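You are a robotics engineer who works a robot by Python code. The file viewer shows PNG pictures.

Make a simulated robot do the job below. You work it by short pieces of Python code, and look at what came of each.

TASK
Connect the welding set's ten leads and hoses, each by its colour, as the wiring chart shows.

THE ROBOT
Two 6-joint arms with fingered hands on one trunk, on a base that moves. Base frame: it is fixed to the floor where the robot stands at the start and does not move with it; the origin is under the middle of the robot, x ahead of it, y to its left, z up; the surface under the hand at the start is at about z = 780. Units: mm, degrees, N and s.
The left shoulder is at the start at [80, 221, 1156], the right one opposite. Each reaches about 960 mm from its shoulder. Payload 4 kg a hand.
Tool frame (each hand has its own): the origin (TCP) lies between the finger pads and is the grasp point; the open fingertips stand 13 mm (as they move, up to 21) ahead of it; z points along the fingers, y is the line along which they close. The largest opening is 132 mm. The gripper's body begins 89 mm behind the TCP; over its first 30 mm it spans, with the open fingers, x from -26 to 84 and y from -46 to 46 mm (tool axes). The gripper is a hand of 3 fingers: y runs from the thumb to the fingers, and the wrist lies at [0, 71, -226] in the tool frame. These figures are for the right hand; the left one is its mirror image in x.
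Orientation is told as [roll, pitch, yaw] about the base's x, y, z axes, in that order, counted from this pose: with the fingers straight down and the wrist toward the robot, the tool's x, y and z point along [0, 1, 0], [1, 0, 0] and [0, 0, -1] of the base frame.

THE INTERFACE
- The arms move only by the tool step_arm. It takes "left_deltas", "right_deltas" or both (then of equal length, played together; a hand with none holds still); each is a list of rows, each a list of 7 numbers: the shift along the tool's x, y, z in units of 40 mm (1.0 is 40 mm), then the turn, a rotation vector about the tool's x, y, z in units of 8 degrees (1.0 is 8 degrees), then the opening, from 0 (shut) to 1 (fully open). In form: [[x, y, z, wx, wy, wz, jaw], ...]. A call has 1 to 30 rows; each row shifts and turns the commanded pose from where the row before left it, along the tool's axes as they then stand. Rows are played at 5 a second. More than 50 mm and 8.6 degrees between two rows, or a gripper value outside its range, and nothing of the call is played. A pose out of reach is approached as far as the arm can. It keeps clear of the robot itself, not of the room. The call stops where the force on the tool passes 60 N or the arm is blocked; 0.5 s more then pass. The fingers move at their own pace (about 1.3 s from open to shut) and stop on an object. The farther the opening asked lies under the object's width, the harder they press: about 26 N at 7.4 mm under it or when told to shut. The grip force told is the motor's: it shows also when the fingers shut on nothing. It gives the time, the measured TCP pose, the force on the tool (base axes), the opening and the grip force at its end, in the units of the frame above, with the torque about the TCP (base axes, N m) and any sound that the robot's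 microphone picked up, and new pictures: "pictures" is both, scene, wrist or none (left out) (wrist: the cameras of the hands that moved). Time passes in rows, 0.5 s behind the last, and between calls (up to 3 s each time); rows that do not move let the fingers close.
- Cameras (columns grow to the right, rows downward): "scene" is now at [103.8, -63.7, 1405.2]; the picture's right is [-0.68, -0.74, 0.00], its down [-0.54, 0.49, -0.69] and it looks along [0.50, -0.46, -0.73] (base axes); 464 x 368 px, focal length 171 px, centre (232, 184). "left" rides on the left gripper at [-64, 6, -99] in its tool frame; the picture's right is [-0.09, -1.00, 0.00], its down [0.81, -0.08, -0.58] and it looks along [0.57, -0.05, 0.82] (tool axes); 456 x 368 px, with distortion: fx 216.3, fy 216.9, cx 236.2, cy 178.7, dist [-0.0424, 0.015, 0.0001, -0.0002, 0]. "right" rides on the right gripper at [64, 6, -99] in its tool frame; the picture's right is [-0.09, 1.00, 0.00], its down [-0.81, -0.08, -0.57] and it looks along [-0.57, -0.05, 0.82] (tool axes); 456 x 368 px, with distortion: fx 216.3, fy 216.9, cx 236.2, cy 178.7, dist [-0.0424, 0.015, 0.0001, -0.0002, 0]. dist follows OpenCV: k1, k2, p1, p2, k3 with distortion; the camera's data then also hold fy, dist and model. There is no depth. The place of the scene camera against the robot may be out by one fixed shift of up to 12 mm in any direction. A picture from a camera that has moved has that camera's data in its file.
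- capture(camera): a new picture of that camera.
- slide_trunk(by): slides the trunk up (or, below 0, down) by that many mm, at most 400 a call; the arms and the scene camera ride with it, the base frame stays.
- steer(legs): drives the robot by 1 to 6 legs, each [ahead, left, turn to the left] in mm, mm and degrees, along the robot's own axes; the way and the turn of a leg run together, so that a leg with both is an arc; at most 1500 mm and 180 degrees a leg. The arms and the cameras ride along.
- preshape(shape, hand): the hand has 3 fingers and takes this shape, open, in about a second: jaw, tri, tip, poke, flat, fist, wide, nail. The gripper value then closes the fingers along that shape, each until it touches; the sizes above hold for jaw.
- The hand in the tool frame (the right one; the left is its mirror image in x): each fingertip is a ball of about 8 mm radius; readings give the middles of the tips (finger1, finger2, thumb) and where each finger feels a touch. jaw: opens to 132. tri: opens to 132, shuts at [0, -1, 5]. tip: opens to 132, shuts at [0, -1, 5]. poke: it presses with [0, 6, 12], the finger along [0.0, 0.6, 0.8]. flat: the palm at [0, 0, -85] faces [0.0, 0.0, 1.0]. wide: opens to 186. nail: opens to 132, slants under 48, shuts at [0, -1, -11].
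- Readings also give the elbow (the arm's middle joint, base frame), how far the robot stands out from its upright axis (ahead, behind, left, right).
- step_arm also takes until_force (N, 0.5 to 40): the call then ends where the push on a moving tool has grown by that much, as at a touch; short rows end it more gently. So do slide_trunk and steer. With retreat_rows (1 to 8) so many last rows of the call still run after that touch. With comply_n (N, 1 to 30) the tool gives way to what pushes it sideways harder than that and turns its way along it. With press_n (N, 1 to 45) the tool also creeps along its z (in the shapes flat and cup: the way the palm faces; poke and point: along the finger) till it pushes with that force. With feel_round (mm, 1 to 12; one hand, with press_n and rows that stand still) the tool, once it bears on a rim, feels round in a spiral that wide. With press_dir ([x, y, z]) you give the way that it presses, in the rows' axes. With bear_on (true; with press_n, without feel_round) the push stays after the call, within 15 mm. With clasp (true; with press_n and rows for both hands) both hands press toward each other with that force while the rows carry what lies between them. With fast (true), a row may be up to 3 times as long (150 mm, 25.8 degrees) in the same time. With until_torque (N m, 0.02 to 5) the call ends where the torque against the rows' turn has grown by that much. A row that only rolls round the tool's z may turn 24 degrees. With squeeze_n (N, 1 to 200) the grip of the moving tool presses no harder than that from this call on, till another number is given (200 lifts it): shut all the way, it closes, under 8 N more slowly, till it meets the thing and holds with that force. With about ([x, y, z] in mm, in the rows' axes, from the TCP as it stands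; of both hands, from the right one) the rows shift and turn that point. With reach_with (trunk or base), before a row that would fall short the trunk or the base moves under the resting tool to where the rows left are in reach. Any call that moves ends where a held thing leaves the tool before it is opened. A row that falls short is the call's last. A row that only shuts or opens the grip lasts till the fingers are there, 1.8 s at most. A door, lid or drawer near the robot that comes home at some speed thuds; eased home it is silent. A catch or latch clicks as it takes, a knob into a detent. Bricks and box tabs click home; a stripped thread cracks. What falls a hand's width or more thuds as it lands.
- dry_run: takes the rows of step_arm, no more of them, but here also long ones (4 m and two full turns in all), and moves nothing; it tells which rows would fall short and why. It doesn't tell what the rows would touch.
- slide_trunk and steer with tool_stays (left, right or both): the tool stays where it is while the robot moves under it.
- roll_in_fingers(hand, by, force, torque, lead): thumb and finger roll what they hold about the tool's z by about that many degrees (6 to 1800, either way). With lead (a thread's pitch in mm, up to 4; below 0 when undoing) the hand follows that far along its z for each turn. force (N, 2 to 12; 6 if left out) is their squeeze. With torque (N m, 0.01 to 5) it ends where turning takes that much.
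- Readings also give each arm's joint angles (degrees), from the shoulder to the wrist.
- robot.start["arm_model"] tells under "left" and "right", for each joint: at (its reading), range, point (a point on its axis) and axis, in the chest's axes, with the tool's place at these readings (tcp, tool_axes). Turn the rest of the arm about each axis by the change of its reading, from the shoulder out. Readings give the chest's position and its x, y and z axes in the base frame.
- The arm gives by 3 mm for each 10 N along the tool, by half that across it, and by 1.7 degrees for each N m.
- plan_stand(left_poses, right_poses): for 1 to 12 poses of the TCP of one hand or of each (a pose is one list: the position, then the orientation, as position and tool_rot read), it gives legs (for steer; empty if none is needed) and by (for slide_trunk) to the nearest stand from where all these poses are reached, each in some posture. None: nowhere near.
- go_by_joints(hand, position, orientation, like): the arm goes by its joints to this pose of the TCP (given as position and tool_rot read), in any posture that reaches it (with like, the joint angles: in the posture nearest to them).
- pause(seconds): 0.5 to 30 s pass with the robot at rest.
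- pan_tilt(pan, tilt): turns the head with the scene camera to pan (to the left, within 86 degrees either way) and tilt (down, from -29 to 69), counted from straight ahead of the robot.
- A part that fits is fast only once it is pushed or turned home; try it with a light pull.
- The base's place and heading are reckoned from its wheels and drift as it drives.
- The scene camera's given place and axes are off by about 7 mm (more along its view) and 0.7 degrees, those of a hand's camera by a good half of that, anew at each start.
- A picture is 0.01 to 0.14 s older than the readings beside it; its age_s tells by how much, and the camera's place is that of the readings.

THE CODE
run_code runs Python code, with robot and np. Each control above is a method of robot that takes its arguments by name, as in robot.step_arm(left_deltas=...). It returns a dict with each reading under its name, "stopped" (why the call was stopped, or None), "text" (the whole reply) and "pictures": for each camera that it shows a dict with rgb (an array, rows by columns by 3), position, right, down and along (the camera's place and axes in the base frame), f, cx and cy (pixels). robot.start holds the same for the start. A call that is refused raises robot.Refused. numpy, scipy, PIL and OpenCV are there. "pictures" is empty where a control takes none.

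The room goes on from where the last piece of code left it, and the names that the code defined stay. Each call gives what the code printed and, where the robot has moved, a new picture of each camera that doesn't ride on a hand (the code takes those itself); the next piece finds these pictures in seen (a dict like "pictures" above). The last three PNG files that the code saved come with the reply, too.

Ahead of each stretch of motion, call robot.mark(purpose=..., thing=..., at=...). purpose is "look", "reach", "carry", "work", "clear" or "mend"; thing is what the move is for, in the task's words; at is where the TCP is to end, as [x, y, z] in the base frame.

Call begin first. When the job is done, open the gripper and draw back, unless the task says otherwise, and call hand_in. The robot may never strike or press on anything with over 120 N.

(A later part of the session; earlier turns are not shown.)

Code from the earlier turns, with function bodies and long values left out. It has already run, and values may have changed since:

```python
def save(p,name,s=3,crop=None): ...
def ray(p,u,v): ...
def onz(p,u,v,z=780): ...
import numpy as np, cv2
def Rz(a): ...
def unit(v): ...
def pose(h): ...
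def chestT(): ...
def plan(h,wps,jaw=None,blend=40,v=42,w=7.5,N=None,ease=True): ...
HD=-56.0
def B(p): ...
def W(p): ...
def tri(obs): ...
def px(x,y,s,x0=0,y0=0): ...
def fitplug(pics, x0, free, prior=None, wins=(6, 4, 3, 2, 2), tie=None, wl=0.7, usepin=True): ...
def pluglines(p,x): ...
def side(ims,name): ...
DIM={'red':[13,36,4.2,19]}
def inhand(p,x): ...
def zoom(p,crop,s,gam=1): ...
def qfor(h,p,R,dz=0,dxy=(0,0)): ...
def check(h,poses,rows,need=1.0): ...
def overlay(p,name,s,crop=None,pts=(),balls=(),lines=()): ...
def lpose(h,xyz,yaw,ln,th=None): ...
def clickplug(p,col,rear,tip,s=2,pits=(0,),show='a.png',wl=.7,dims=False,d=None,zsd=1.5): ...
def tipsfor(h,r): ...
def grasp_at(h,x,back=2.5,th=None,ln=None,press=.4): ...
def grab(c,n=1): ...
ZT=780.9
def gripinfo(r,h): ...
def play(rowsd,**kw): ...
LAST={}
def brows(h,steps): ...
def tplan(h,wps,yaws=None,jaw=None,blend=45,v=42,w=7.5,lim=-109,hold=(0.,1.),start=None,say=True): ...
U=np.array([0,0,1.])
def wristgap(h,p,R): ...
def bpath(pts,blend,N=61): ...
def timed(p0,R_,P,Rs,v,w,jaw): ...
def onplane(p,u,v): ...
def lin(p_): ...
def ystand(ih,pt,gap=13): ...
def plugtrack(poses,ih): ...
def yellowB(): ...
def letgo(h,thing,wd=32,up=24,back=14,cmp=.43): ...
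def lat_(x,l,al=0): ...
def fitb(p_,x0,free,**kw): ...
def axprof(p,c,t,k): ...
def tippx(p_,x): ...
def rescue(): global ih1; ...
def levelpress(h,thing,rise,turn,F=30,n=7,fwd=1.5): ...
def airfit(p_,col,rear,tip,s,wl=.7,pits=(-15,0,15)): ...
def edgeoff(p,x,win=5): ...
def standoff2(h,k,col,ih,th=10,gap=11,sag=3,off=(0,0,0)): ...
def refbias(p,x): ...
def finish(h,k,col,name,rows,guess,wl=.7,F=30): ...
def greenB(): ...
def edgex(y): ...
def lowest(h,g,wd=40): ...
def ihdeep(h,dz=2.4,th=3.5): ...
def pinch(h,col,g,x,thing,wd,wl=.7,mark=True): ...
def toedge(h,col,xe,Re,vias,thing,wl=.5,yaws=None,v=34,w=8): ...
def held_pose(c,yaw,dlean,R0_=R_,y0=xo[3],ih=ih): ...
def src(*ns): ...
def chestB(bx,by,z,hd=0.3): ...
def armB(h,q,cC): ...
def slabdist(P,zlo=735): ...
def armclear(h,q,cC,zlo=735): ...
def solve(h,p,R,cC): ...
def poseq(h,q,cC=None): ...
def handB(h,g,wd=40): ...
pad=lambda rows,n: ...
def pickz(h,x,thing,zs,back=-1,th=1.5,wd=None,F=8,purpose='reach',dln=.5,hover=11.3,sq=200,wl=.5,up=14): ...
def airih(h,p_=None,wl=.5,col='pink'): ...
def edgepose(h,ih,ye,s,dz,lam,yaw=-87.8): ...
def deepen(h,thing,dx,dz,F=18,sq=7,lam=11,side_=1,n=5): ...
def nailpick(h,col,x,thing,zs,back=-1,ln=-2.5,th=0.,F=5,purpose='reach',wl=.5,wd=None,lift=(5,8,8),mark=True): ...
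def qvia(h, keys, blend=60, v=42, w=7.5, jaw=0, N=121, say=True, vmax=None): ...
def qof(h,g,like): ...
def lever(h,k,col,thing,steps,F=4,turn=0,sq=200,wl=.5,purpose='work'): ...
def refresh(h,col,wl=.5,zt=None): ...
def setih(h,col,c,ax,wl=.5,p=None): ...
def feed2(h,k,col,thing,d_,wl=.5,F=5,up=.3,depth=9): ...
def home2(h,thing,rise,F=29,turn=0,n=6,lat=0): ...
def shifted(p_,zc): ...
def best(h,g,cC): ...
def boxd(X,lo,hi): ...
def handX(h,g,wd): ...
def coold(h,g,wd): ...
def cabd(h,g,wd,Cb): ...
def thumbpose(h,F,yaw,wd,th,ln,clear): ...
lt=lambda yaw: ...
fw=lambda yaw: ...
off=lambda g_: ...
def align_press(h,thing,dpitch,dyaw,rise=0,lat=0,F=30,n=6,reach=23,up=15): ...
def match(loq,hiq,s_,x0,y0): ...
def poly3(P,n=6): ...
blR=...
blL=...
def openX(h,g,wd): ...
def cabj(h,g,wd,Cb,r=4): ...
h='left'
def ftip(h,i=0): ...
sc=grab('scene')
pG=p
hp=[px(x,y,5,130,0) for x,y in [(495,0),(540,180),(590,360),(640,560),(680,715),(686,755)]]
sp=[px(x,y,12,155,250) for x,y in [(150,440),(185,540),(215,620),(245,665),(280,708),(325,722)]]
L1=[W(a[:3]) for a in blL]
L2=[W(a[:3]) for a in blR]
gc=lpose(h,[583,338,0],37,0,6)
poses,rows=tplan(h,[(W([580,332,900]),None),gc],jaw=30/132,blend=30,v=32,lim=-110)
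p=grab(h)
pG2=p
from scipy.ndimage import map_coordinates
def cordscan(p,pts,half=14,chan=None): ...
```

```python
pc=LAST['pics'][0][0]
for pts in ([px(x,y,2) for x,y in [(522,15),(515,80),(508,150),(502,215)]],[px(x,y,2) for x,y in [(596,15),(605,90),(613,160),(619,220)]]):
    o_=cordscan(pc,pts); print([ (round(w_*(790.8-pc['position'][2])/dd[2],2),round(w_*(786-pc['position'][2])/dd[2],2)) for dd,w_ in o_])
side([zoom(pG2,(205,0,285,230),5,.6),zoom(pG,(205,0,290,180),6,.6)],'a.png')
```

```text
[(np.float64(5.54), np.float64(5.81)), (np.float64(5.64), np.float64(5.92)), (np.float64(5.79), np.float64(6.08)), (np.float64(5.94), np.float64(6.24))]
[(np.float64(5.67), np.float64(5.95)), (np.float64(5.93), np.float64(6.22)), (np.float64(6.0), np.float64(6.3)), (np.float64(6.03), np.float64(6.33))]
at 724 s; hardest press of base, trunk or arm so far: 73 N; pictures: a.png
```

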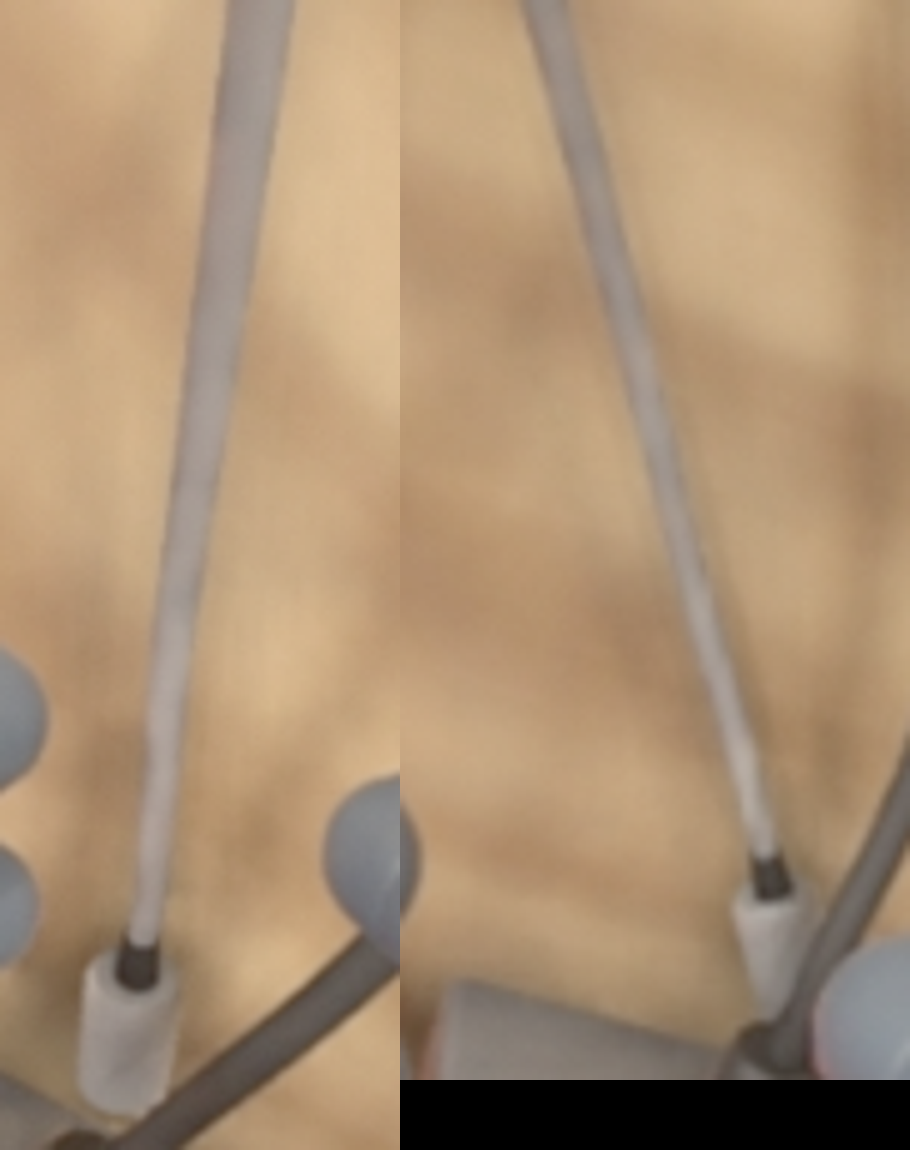

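```python
def match2(pa,A,pb,Bq):
    Bq=np.array(Bq,float); s=np.r_[0,np.cumsum(np.linalg.norm(np.diff(Bq,axis=0),axis=1))]; ss=np.linspace(0,s[-1],150); H=np.c_[np.interp(ss,s,Bq[:,0]),np.interp(ss,s,Bq[:,1])]; out=[]
    for q in A:
        res=[tri([(pa,*q),(pb,*h_)]) for h_ in H]; e=np.array([np.linalg.norm(np.cross(r_[0]-ray(pa,*q)[0],ray(pa,*q)[1])) for r_ in res]); j=e.argmin(); out.append(np.r_[B(res[j][0]),e[j]])
    return np.array(out).round(1)
A=[px(x,y,2.5) for x,y in [(948,5),(905,125),(850,250),(790,365),(690,490),(620,548),(580,580)]]
Bq=[px(x,y,5,130,0) for x,y in [(862,0),(868,200),(862,380),(845,540),(815,650),(760,760),(720,825),(700,870)]]
mL=match2(pG2,A,pG,Bq); print(mL)
A=[px(x,y,2.5) for x,y in [(88,5),(97,120),(105,230),(103,320)]]
Bq=[px(x,y,5,130,0) for x,y in [(155,0),(110,120),(85,280),(88,420),(105,560),(108,655)]]
mR=match2(pG2,A,pG,Bq); print(mR)
```

```text
[[493.  341.8 817.1   3.6]
 [505.6 352.  815.6   0. ]
 [528.1 364.3 820.7   0.2]
 [554.5 376.5 826.    0. ]
 [602.7 393.2 824.8   0.1]
 [633.6 392.6 830.    0.1]
 [650.8 390.6 834.8   0.2]]
[[582.  237.8 849.3   0.1]
 [601.6 238.6 843.    0.1]
 [623.3 242.7 840.8   0. ]
 [648.5 245.7 838.2   0. ]]
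at 724 s; hardest press of base, trunk or arm so far: 73 N; pictures: none, as the robot has not moved
```

```python
blL=poly3(np.array([[699,395,830],[660,394,831],[634,394,830],[603,392,827],[554,376,825],[528,364,821],[505,351,816],[480,332,808],[450,305,797],[432,282,790]],float))
blR=poly3(np.array([[704,245,830],[660,245,833],[623,243,840],[602,240,844],[582,238,849],[550,243,853],[520,249,845],[490,254,825],[460,255,803],[436,265,791]],float))
def cordpose(c,yaw,ln,th,z):
    R=lpose(h,[0,0,0],yaw,ln,th)[1]; return W([c[0],c[1],z])-R@np.array([0,-.5,3.]),R
for c_ in [(600,349),(590,341.5),(580,334)]:
    for yaw,ln in [(37,0),(37,-8),(37,-15),(45,-10),(28,-10)]:
        gg=cordpose(c_,yaw,ln,8,798); print(c_,yaw,ln,[cabj(h,gg,wd,blL) for wd in (20,6)],cabj(h,gg,20,blR),round(wristgap(h,*gg)[0]),qfor(h,*gg)[0])
```

```text
(600, 349) 37 0 [-14.5, -10.9] 38.8 40 29.5
(600, 349) 37 -8 [-7.5, -5.1] 29.5 17 26.9
(600, 349) 37 -15 [-3.1, -0.4] 20.9 -4 -99
(600, 349) 45 -10 [-4.7, -2.0] 23.3 -5 12.9
(600, 349) 28 -10 [-8.9, -5.6] 33.8 28 29.8
(590, 341.5) 37 0 [-9.9, -7.3] 34.2 50 28.1
(590, 341.5) 37 -8 [-4.5, -1.9] 25.4 27 25.1
(590, 341.5) 37 -15 [0.2, 3.6] 16.9 7 16.8
(590, 341.5) 45 -10 [-0.3, 2.2] 18.5 7 21.6
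(590, 341.5) 28 -10 [-4.5, -1.8] 28.5 39 28.3
(580, 334) 37 0 [-7.0, -4.7] 28.8 61 26.9
(580, 334) 37 -8 [-1.1, 1.7] 22.7 38 23.5
(580, 334) 37 -15 [4.0, 7.3] 15.1 18 22.1
(580, 334) 45 -10 [2.6, 5.2] 16.5 18 20.4
(580, 334) 28 -10 [-1.0, 1.8] 22.5 49 26.9
at 724 s; hardest press of base, trunk or arm so far: 73 N; pictures: none, as the robot has not moved
```

```python
gg=cordpose((584,337),39,-12,7,800); print(cabj(h,gg,20,blL),cabj(h,gg,20,blR),wristgap(h,*gg))
poses,rows=plan(h,[(gg[0]+22*U+Rz(HD)@np.array([2,-3,0]),gg[1]),gg],jaw=20/132,v=16,w=6,blend=10); check(h,poses,rows,.5)
print([cabj(h,q_,22,blL) for q_ in poses])
robot.mark(purpose='mend',thing='grey lead cord',at=gg[0].round().tolist())
r=play({h:rows}); gripinfo(r,h); p=grab(h); save(p,'a.png',2.5); pG3=p; print([ftip(h,i) for i in range(3)])
```

```text
1.6 21.1 (np.float64(15.48522982298337), np.float64(1007.1020385935836))
left margin 17.1 end q [  2.  25.  36. -44. -93. -41.]
[21.7, 16.4, 11.2, 3.9, 1.1]
t 725.9 stopped: None {}
  left [783.1, -217.8, 800.1] [7.1, 12.2, -107.0] F [1.1, 0.0, 0.4] M [0.03, 0.02, -0.05] w 20.7 g 0.0 q [  2.   24.2  37.2 -43.7 -93.2 -41.1]
  >> left joints allow a turn about the tool's z of: [110.0, -230.0]
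  >> hardest press of base, trunk or arm so far: 73 N
  >> stops so far: 2
  t 725.9 width 20.7 tips [[-12.3, 18.2, 5.5], [12.1, 17.2, 5.2], [0.0, -19.0, 4.5]] touch None F [0.6 0.9 0.4] M [ 0.  4. -5.]
[array([584.5, 316.3, 789.4]), array([603.1, 331.7, 792.8]), array([571.4, 351.7, 799.8])]
at 726 s; hardest press of base, trunk or arm so far: 73 N; pictures: scene, a.png
```

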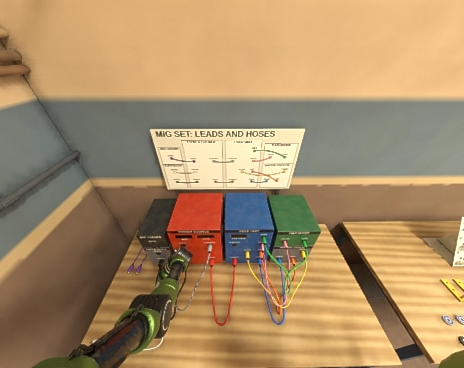

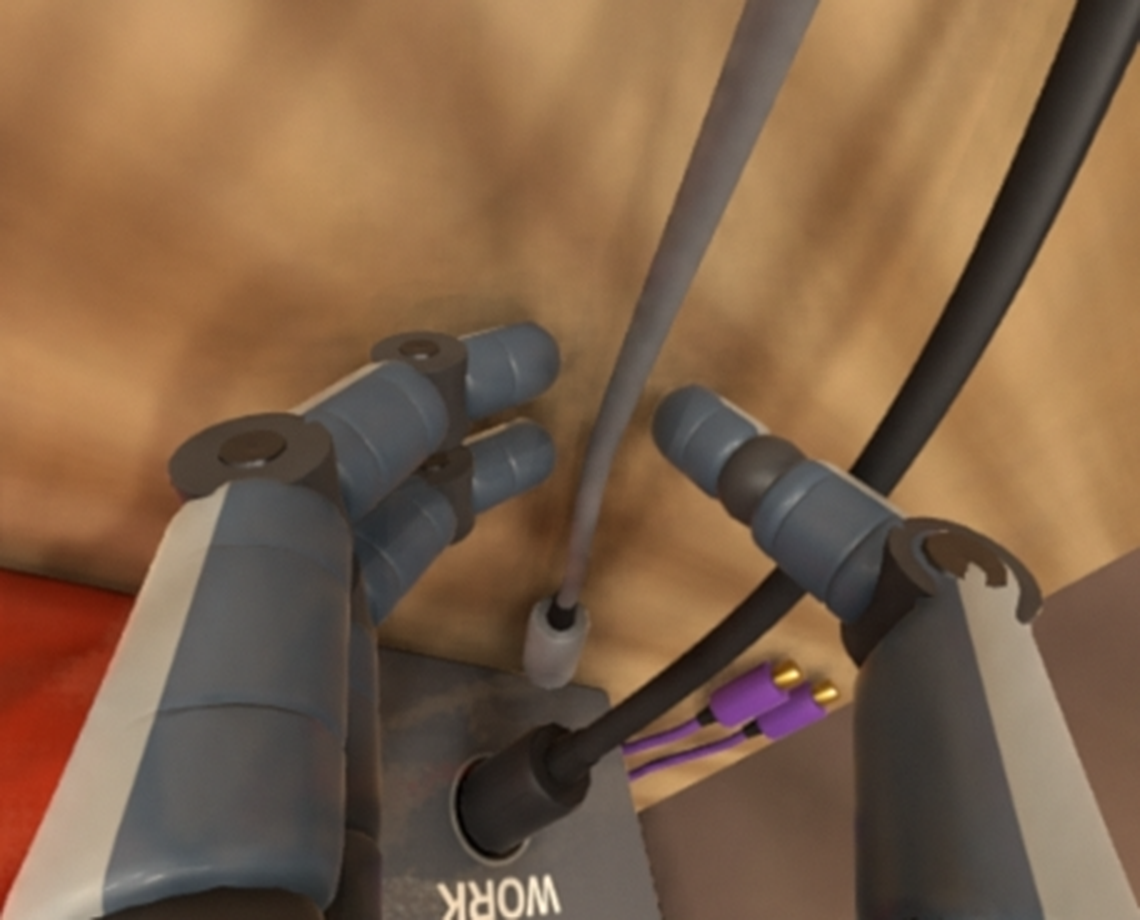

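```python
A=[px(x,y,2.5) for x,y in [(778,10),(722,150),(675,270),(632,370),(603,445),(585,520),(570,595)]]
Bq=[px(x,y,2.5) for x,y in [(642,0),(630,90),(618,170),(607,250),(598,330),(590,410),(585,470)]]
m=match2(p,A,pG2,Bq); p0,R_=pose(h)
for a in m: print(a, (R_.T@(W(a[:3])-p0)).round(1))
o_=cordscan(p,A,half=24)
for dd,w_ in o_: X=p['position']+dd*6.1/w_; print(B(X),(R_.T@(X-p0)).round(1))
```

```text
[527.1 294.5 828.1   2.7] [-66.   -8.8 -35.2]
[534.9 300.7 823.4   0.1] [-56.7  -7.7 -29.4]
[547.5 309.9 819.1   0. ] [-41.7  -6.  -23.5]
[564.6 322.8 811.1   0.1] [-21.4  -3.6 -13.2]
[583.7 337.5 803.1   0. ] [ 1.5 -1.4 -2.6]
[606.1 354.8 799.3   0. ] [29.2  0.1  4.4]
[637.4 379.6 795.1   0. ] [68.3  1.3 13.3]
[522.8 295.8 821.3] [-69.4 -11.  -28.1]
[533.4 306.2 813.1] [-55.9 -10.6 -18. ]
[548.3 315.3 809.9] [-38.9  -7.7 -13.3]
[571.6 339.5 788. ] [-8.6 -7.  12.9]
[588.2 344.9 794.3] [ 8.4 -2.3  7.5]
[609.9 360.1 794.3] [34.8 -0.5 10.4]
[633.5 374.5 798.8] [62.6  2.1  8.6]
at 726 s; hardest press of base, trunk or arm so far: 73 N; pictures: none, as the robot has not moved
```

```python
rows=brows(h,[(0,.6,2,8),(0,0,0,0),(0,0,0,0)])
robot.mark(purpose='mend',thing='grey lead cord',at=(pose(h)[0]+2*U).round().tolist())
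r=play({h:rows},squeeze_n=14); gripinfo(r,h); p=grab(h); save(p,'a.png',2.5)
```

```text
t 727.5 stopped: None {}
  left [783.0, -216.6, 803.1] [7.0, 12.2, -107.0] F [0.1, -0.5, -0.6] M [-0.03, 0.0, 0.02] w 0.0 g 14.0 q [  2.1  23.6  38.8 -43.8 -93.8 -41.9]
  >> left_mean force: [0.05, -0.04, 0.14]
  >> right_mean force: [-0.15, 0.09, -0.09]
  >> left joints allow a turn about the tool's z of: [110.0, -230.0]
  >> hardest press of base, trunk or arm so far: 73 N
  >> stops so far: 2
  t 727.5 width 0.0 tips [[-11.6, 2.4, 4.5], [12.0, 6.4, 5.6], [-0.3, -7.6, 4.1]] touch None F [ 0.5 -0.2 -0.6] M [-2. -2.  2.]
at 728 s; hardest press of base, trunk or arm so far: 73 N; pictures: scene, a.png
```

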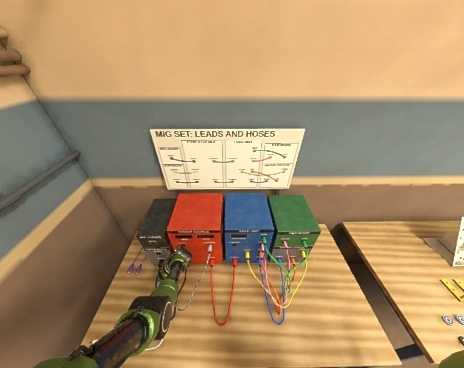

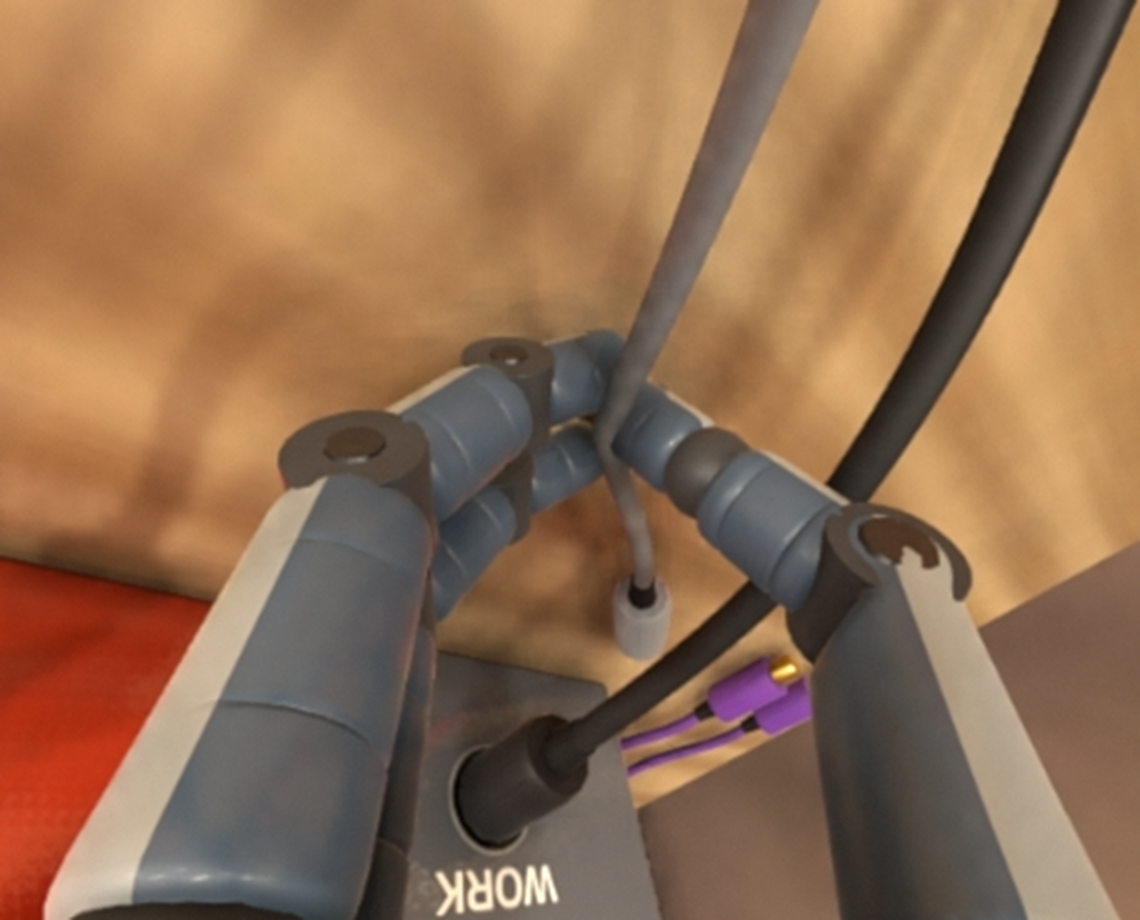

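```python
g1=cordpose((560,318),24,-9,6,815); g2=cordpose((548,312),12,-3,3,850); g3=cordpose((546,314),12,0,2,868)
poses,rows=plan(h,[g1,g2,g3],jaw=0,v=15,w=6,blend=14); check(h,poses,rows,.5)
print([(cabj(h,q_,6,blL),cabj(h,q_,6,blR)) for q_ in poses])
robot.mark(purpose='mend',thing='grey lead cord',at=g3[0].round().tolist())
r=play({h:rows}); gripinfo(r,h); p=grab(h); save(p,'a.png',2.5)
```

```text
left margin 21.4 end q [  5.   2.  84. -40. -90. -81.]
[(5.7, 24.5), (10.2, 17.6), (15.2, 9.2), (22.2, 7.4), (30.8, 15.0), (39.1, 24.3), (46.4, 32.7), (49.6, 36.8)]
t 729.8 stopped: None {}
  left [743.9, -200.7, 871.1] [1.9, -0.1, -134.0] F [0.0, 0.6, -0.6] M [0.01, 0.02, 0.02] w 0.0 g 14.2 q [  4.7   2.5  84.2 -39.9 -90.4 -81.4]
  >> left joints allow a turn about the tool's z of: [80.0, -50.0]
  >> hardest press of base, trunk or arm so far: 73 N
  >> stops so far: 2
  t 729.8 width 0.0 tips [[-11.6, 2.4, 4.5], [12.0, 6.4, 5.6], [0.2, -7.5, 3.5]] touch None F [-0.5  0.3 -0.6] M [-1.  2.  2.]
at 730 s; hardest press of base, trunk or arm so far: 73 N; pictures: scene, a.png
```

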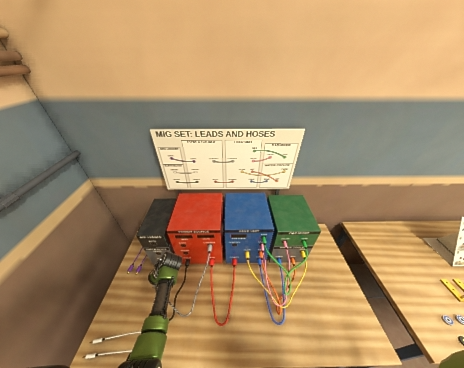

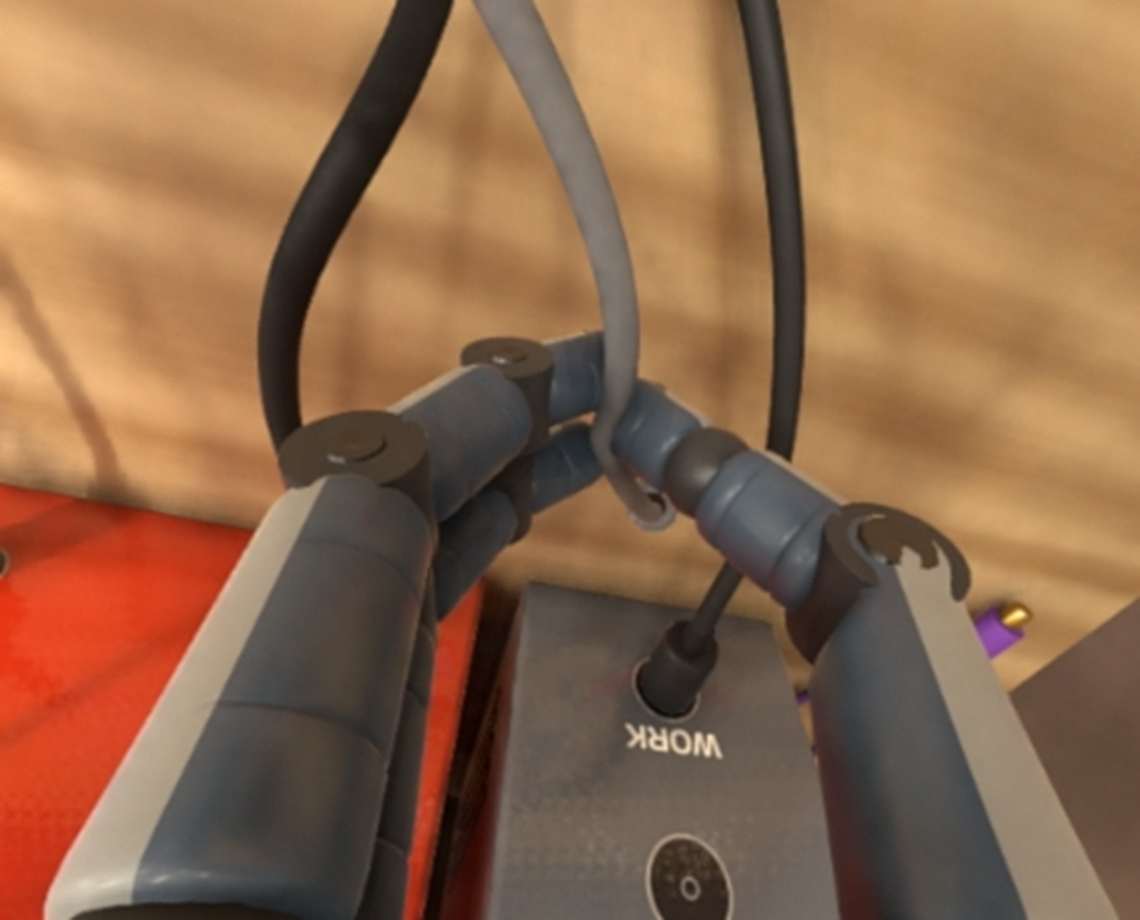

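```python
g1=cordpose((540,322),16,0,6,930); g2=cordpose((515,385),52,0,4,928); g3=cordpose((500,412),66,0,2,885)
poses,rows=plan(h,[g1,g2,g3],jaw=0,v=26,w=7,blend=30); check(h,poses,rows,.5)
print([(B(q_[0]).round().tolist(),round(wristgap(h,*q_)[0])) for q_ in poses])
robot.mark(purpose='mend',thing='grey lead cord',at=W([492,385,815]).round().tolist())
r=play({h:rows}); gripinfo(r,h); p=grab(h); sc=grab('scene'); side([overlay(p,None,2),zoom(sc,(90,230,240,368),6,.8)],'a.png')
```

```text
left margin 1.3 end q [  22.    8.   79.  -32. -113.  -52.]
[([546.0, 315.0, 884.0], 112), ([543.0, 319.0, 909.0], 118), ([537.0, 329.0, 927.0], 122), ([534.0, 337.0, 931.0], 114), ([530.0, 348.0, 932.0], 107), ([525.0, 360.0, 932.0], 101), ([521.0, 370.0, 930.0], 94), ([517.0, 379.0, 927.0], 89), ([509.0, 397.0, 912.0], 87), ([503.0, 407.0, 895.0], 86), ([500.0, 412.0, 888.0], 86)]
t 733.0 stopped: None {}
  left [798.3, -105.6, 887.8] [2.2, -0.1, -79.8] F [0.5, 0.0, -0.5] M [0.0, 0.0, 0.05] w 0.0 g 13.4 q [  22.5    7.8   80.6  -32.1 -113.3  -52.3]
  >> left joints allow a turn about the tool's z of: [120.0, 0.0]
  >> hardest press of base, trunk or arm so far: 73 N
  >> stops so far: 2
  t 733.0 width 0.0 tips [[-11.6, 2.4, 4.5], [12.0, 6.4, 5.6], [0.2, -7.5, 3.5]] touch None F [ 0.3  0.4 -0.5] M [0. 0. 5.]
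at 733 s; hardest press of base, trunk or arm so far: 73 N; pictures: scene, a.png
```

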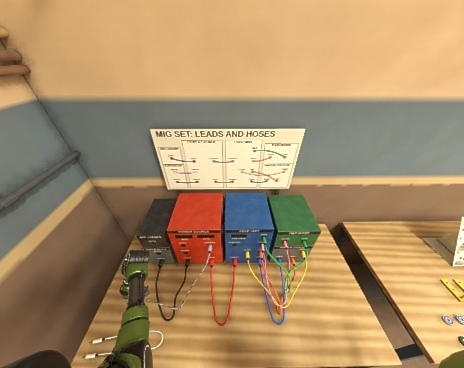

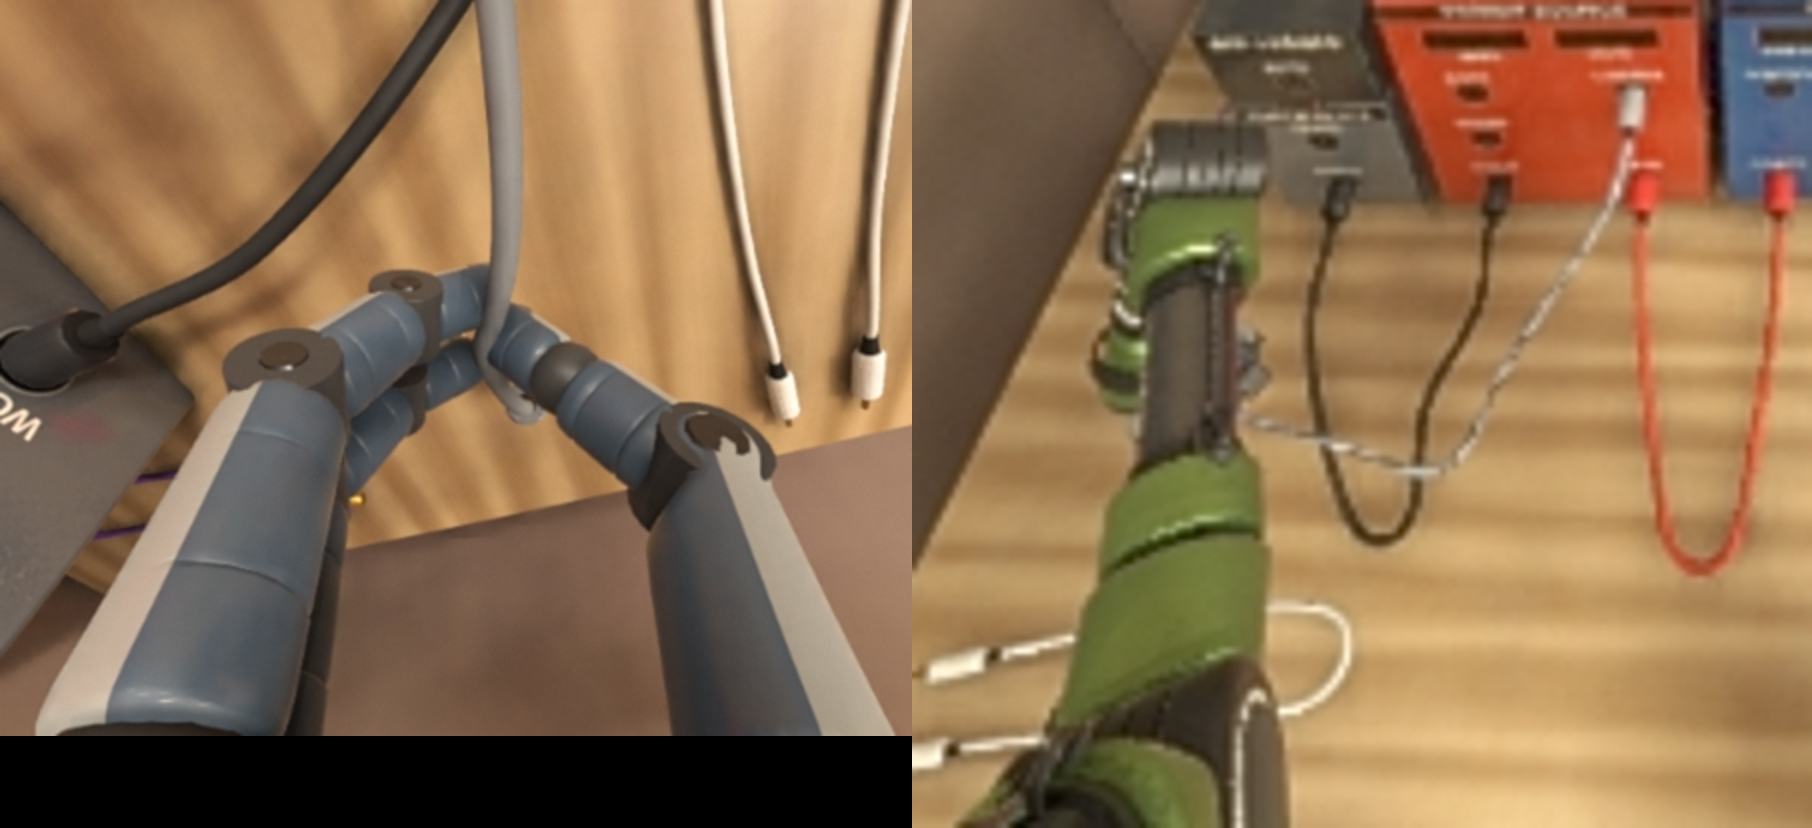

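```python
g1=cordpose((499,410),66,0,2,862); g2=cordpose((494,393),66,0,2,810)
poses,rows=plan(h,[g1,g2],jaw=0,v=20,w=7,blend=20); check(h,poses,rows,.5); print([(cabj(h,q_,24,blL)) for q_ in poses])
r=play({h:rows}); p1=grab(h)
g3=cordpose((497,402),70,0,2,838); g4=cordpose((508,478),78,0,2,850)
p0,R_=pose(h); poses,rows=plan(h,[g3,g4],jaw=30/132,v=24,w=7,blend=20); check(h,poses,rows,.5)
robot.mark(purpose='reach',thing='second plug of grey lead',at=W([510,495,795]).round().tolist())
r=play({h:[[0,0,0,0,0,0,30/132]]+rows}); p=grab(h); side([overlay(p1,None,2),overlay(p,None,2)],'a.png'); gripinfo(r,h)
```

```text
left margin 3.2 end q [  20.   10.   65.  -29. -103.  -43.]
[48.6, 34.4, 21.2, 9.0, -0.9, -5.0]
t 734.6 stopped: None {}
  left [780.6, -111.8, 810.5] [1.9, -0.1, -80.2] F [0.0, -0.9, -0.6] M [0.01, -0.03, 0.03] w 0.0 g 13.8 q [  20.5    9.5   65.4  -28.9 -102.6  -43.9]
  >> left joints allow a turn about the tool's z of: [120.0, -220.0]
  >> hardest press of base, trunk or arm so far: 73 N
  >> stops so far: 2
left margin 7.2 end q [  30.   18.   60.  -29. -107.  -43.]
t 737.1 stopped: None {}
  left [857.1, -76.0, 856.1] [1.9, 0.0, -67.9] F [0.2, 0.6, 0.6] M [-0.03, 0.03, 0.01] w 31.1 g 0.1 q [  30.5   17.9   61.6  -28.6 -107.8  -44. ]
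  >> left joints allow a turn about the tool's z of: [120.0, -30.0]
  >> hardest press of base, trunk or arm so far: 73 N
  >> stops so far: 2
  t 737.1 width 31.1 tips [[-11.6, 23.4, 4.9], [12.6, 22.6, 5.0], [0.0, -24.9, 3.8]] touch None F [-0.4  0.5  0.6] M [-4. -1.  1.]
at 737 s; hardest press of base, trunk or arm so far: 73 N; pictures: scene, a.png
```

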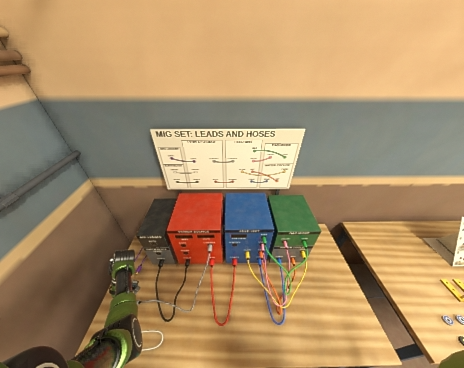

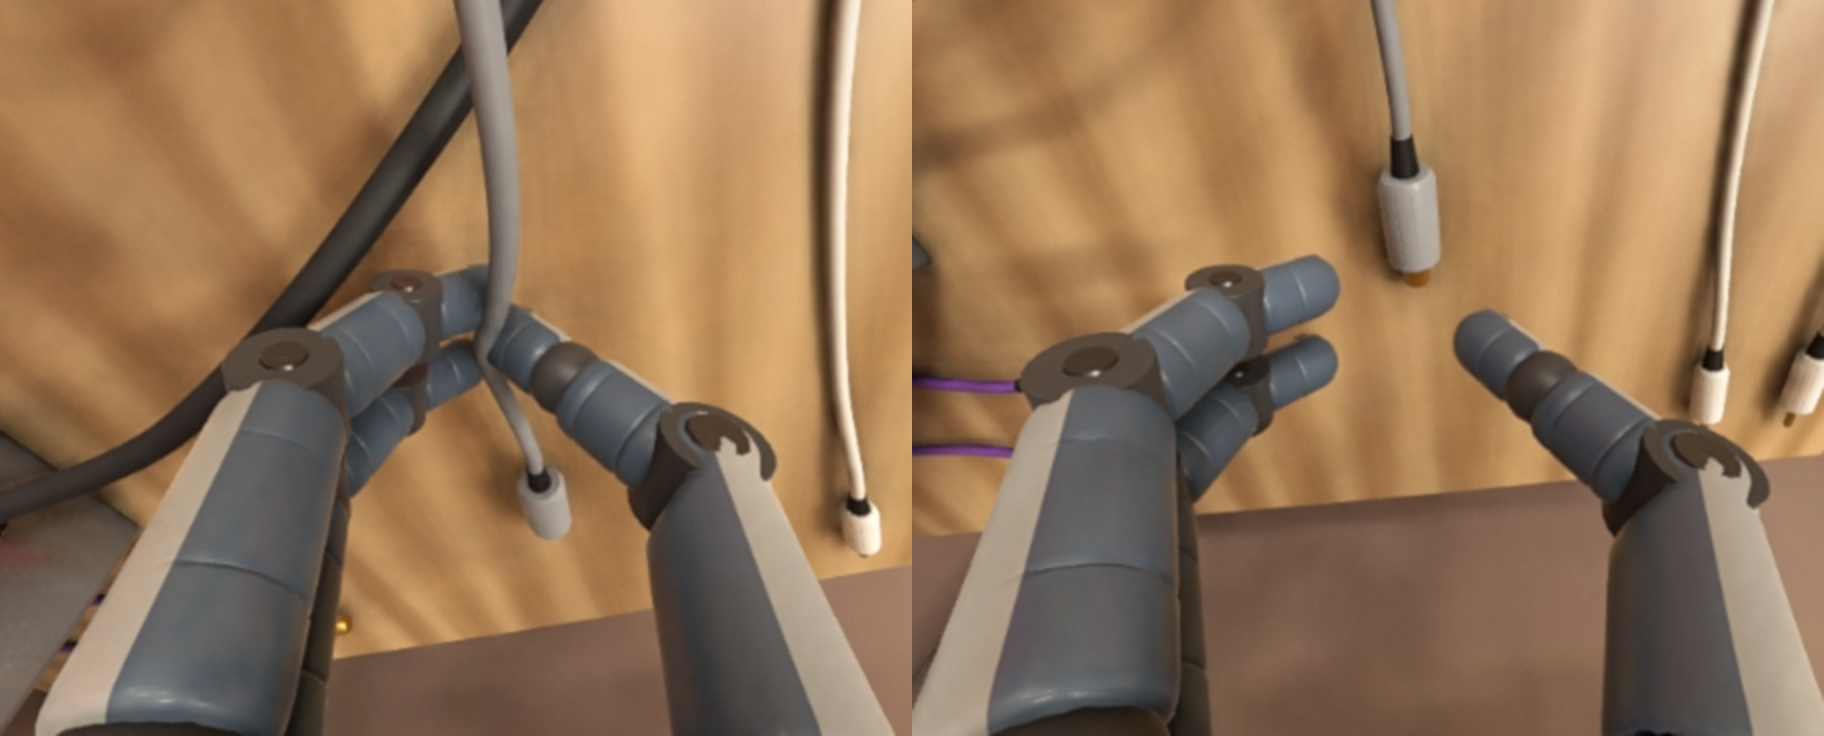

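```python
X=clickplug(p,'grey',(1406-912,178),(1418-912,286),2,show='t1.png',pits=(0,-4)); X[2]=ZT+9.9; X[4]=0
X,e=fitplug([p],X,[0,1,3],wins=(4,3,2),wl=.6); print(X,e)
gj=grasp_at(h,X,back=1,th=1.2,ln=0); gh=(gj[0]+22*U,gj[1]); print(qfor(h,*gj),cabj(h,gj,29,blL))
poses,rows=plan(h,[gh],jaw=29/132,v=20,w=7); check(h,poses,rows,.5)
robot.mark(purpose='reach',thing='second plug of grey lead',at=gj[0].round().tolist())
r=play({h:rows}); p=grab(h); X2,e=fitplug([p],X,[0,1,3],wins=(6,4,3,2),wl=.6); print(X2,e); X3,e=fitplug([p],X2,range(5),wins=(3,2,2),wl=.6); print(X3,e)
side([overlay(p,None,2),overlay(p,None,6,(170,80,310,220),lines=pluglines(p,X2))],'a.png')
```

```text
grey [499.  460.6 796.4  91.5   0.    9.9  35.7   5.4  13.4] err 0.18 click length 42.7
grey [499.  461.8 796.1  91.7  -4.    9.9  35.7   5.4  13.4] err 0.19 click length 44.0
[498.5 463.7 790.8  91.    0.    9.9  35.7   5.4  13.4] 0.30723138881843803
(15.3, array([  31.,   24.,   41.,  -20., -100.,  -27.])) 57.4
left margin 7.6 end q [  31.   21.   50.  -21. -105.  -29.]
t 738.2 stopped: None {}
  left [841.8, -75.4, 816.3] [1.8, 0.0, -54.8] F [0.1, -0.6, -0.9] M [0.01, -0.03, -0.02] w 27.9 g 0.2 q [  31.3   20.2   51.   -21.  -105.3  -29.4]
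  >> left joints allow a turn about the tool's z of: [140.0, -210.0]
  >> hardest press of base, trunk or arm so far: 73 N
  >> stops so far: 2
[498.6 461.7 790.8  90.5   0.    9.9  35.7   5.4  13.4] 0.3671172498407764
[499.1 463.7 794.7  91.9 -12.7   9.9  35.7   5.4  13.4] 0.11358340386236057
at 738 s; hardest press of base, trunk or arm so far: 73 N; pictures: scene, t1.png, a.png
```

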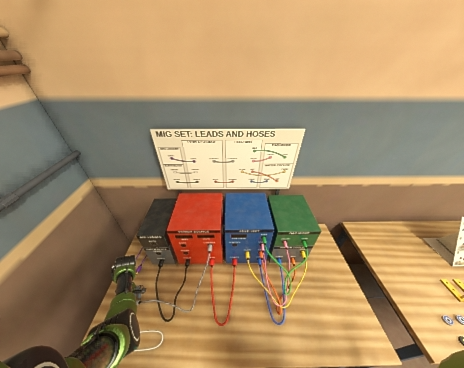

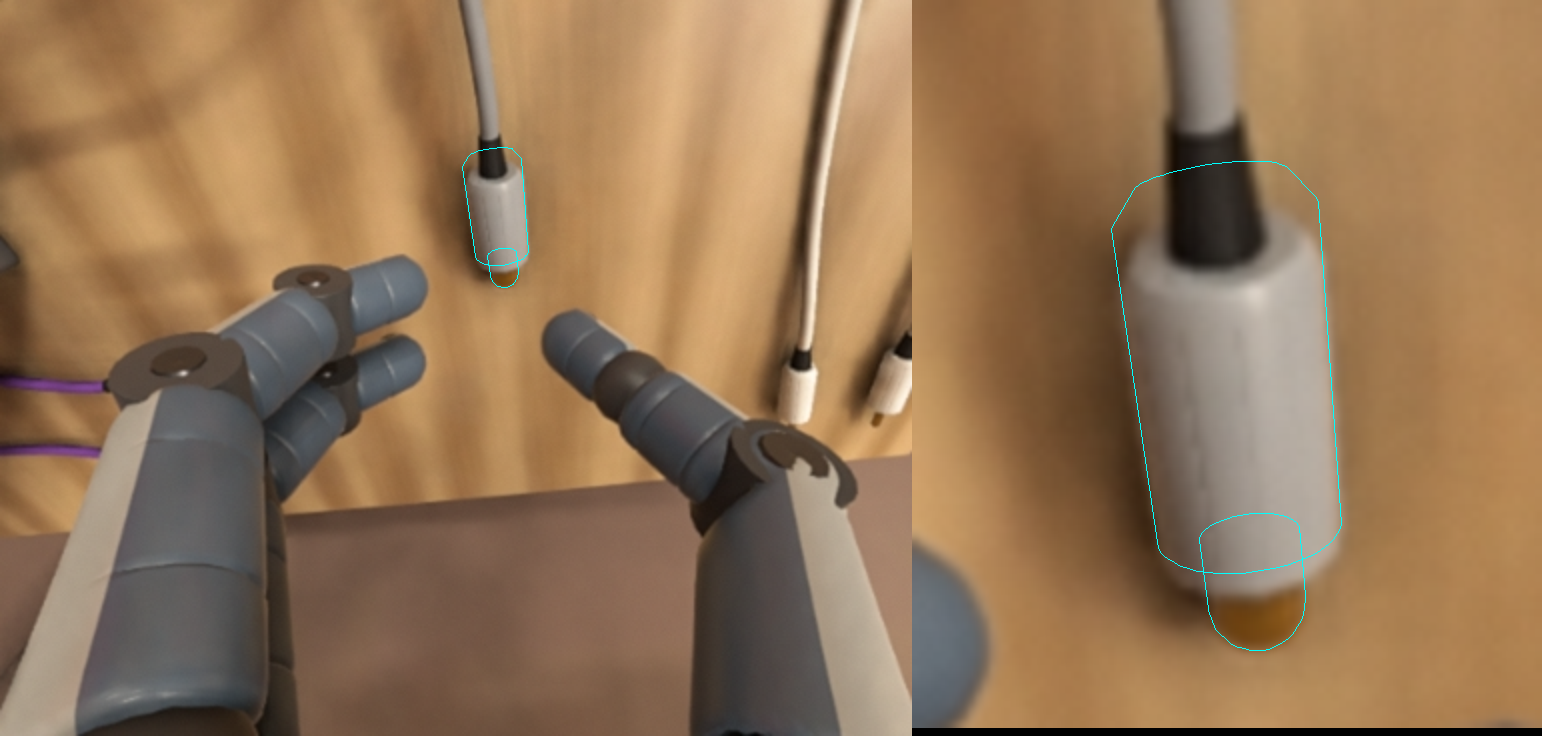

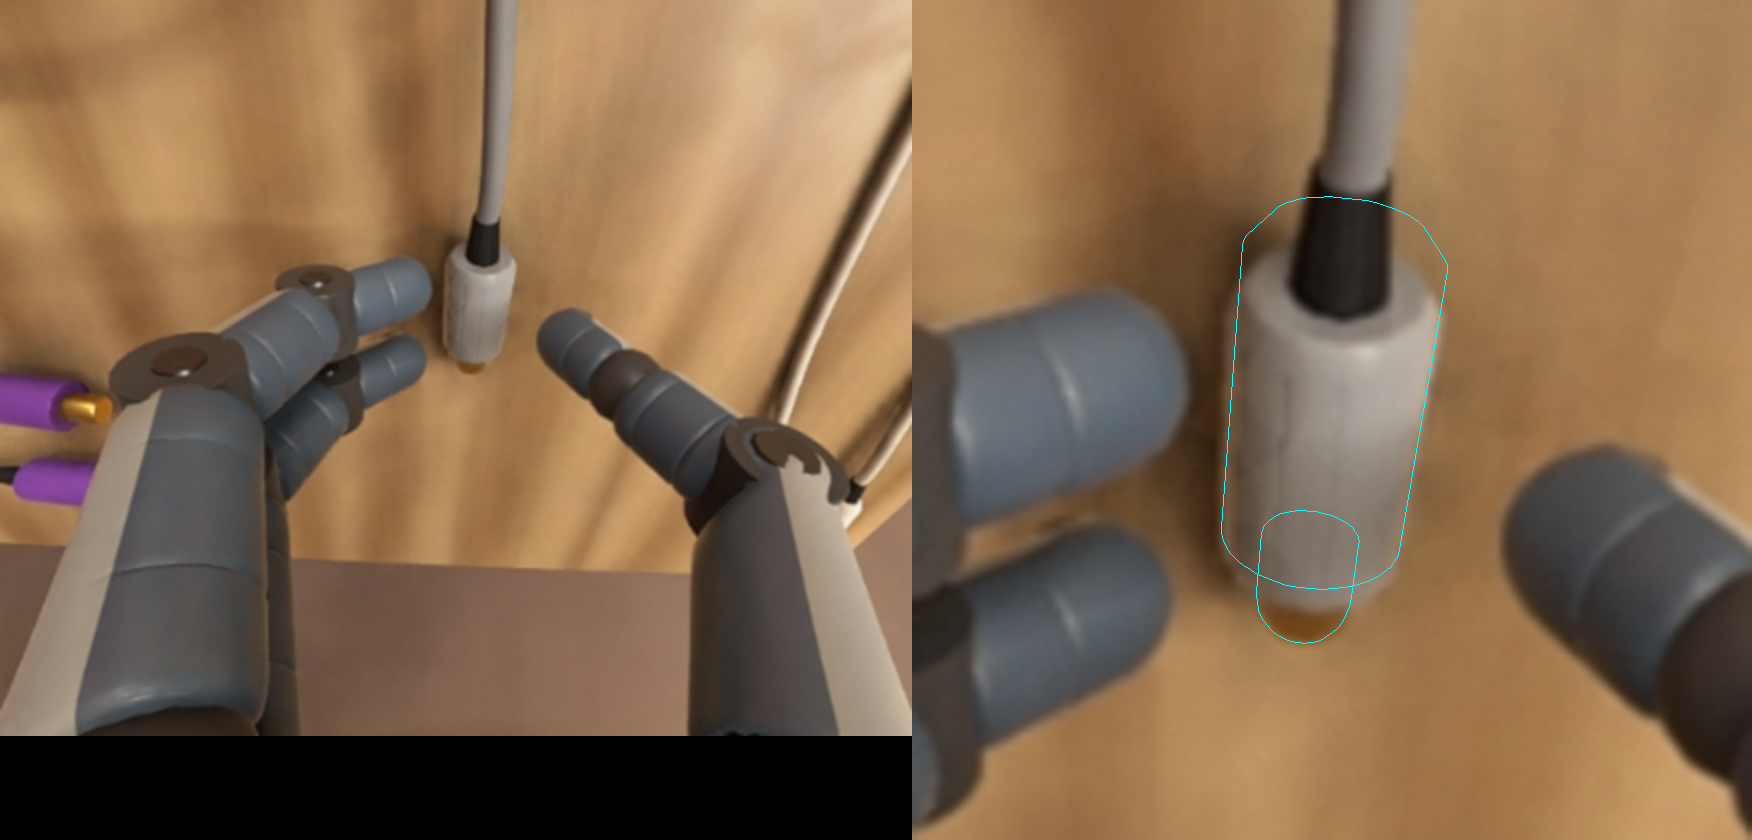

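```python
X=X3.copy()
gj=grasp_at(h,X,back=1,th=6,ln=0); T=tipsfor(h,9.9); print([B(gj[0]+gj[1]@t) for t in T],qfor(h,*gj),qfor(h,*gj,-20))
mid=(T[0]+T[1])/4+T[2]/2; gj=(gj[0]+U*(X[2]-1.0-(gj[0]+gj[1]@mid)[2]),gj[1]); print([B(gj[0]+gj[1]@t) for t in T])
poses,rows=plan(h,[(gj[0]+10*U,gj[1]),gj],jaw=29/132,v=14,w=6,blend=5); check(h,poses,rows,.5)
r=play({h:rows}); p=grab(h); X4,e=fitplug([p],X,range(5),wins=(5,4,3,2,2),wl=.6); print(X4,e,inhand(p,X4)); print([ftip(h,i) for i in range(3)])
side([overlay(p,None,2),overlay(p,None,6,(170,100,310,240),lines=pluglines(p,X4))],'a.png')
```

```text
[array([517.4, 451.8, 795.6]), array([516.6, 475.6, 792.8]), array([481.2, 462.6, 795.4])] (15.6, array([ 34.,  29.,  33., -16., -99., -33.])) (9.5, array([  34.,   25.,   43.,  -17., -105.,  -34.]))
[array([517.4, 451.8, 794.4]), array([516.6, 475.6, 791.7]), array([481.2, 462.6, 794.2])]
left margin 10.7 end q [ 34.  29.  33. -16. -99. -32.]
t 739.4 stopped: None {}
  left [841.0, -74.5, 796.5] [-6.7, 0.2, -54.3] F [0.6, 0.0, 0.4] M [0.02, 0.05, 0.0] w 27.9 g 0.0 q [ 34.5  27.9  34.5 -16.4 -99.7 -33. ]
  >> left joints allow a turn about the tool's z of: [130.0, -210.0]
  >> hardest press of base, trunk or arm so far: 73 N
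  >> stops so far: 2
[498.6 464.  794.4  92.  -12.2   9.9  35.7   5.4  13.4] 0.14644201413877725 (array([0.3, 0.9, 1.8]), array([ 1. , -0. ,  0.1]))
[array([519.7, 451.4, 793.2]), array([520.6, 475.9, 788.4]), array([474.4, 463.2, 792.6])]
at 739 s; hardest press of base, trunk or arm so far: 73 N; pictures: scene, a.png
```

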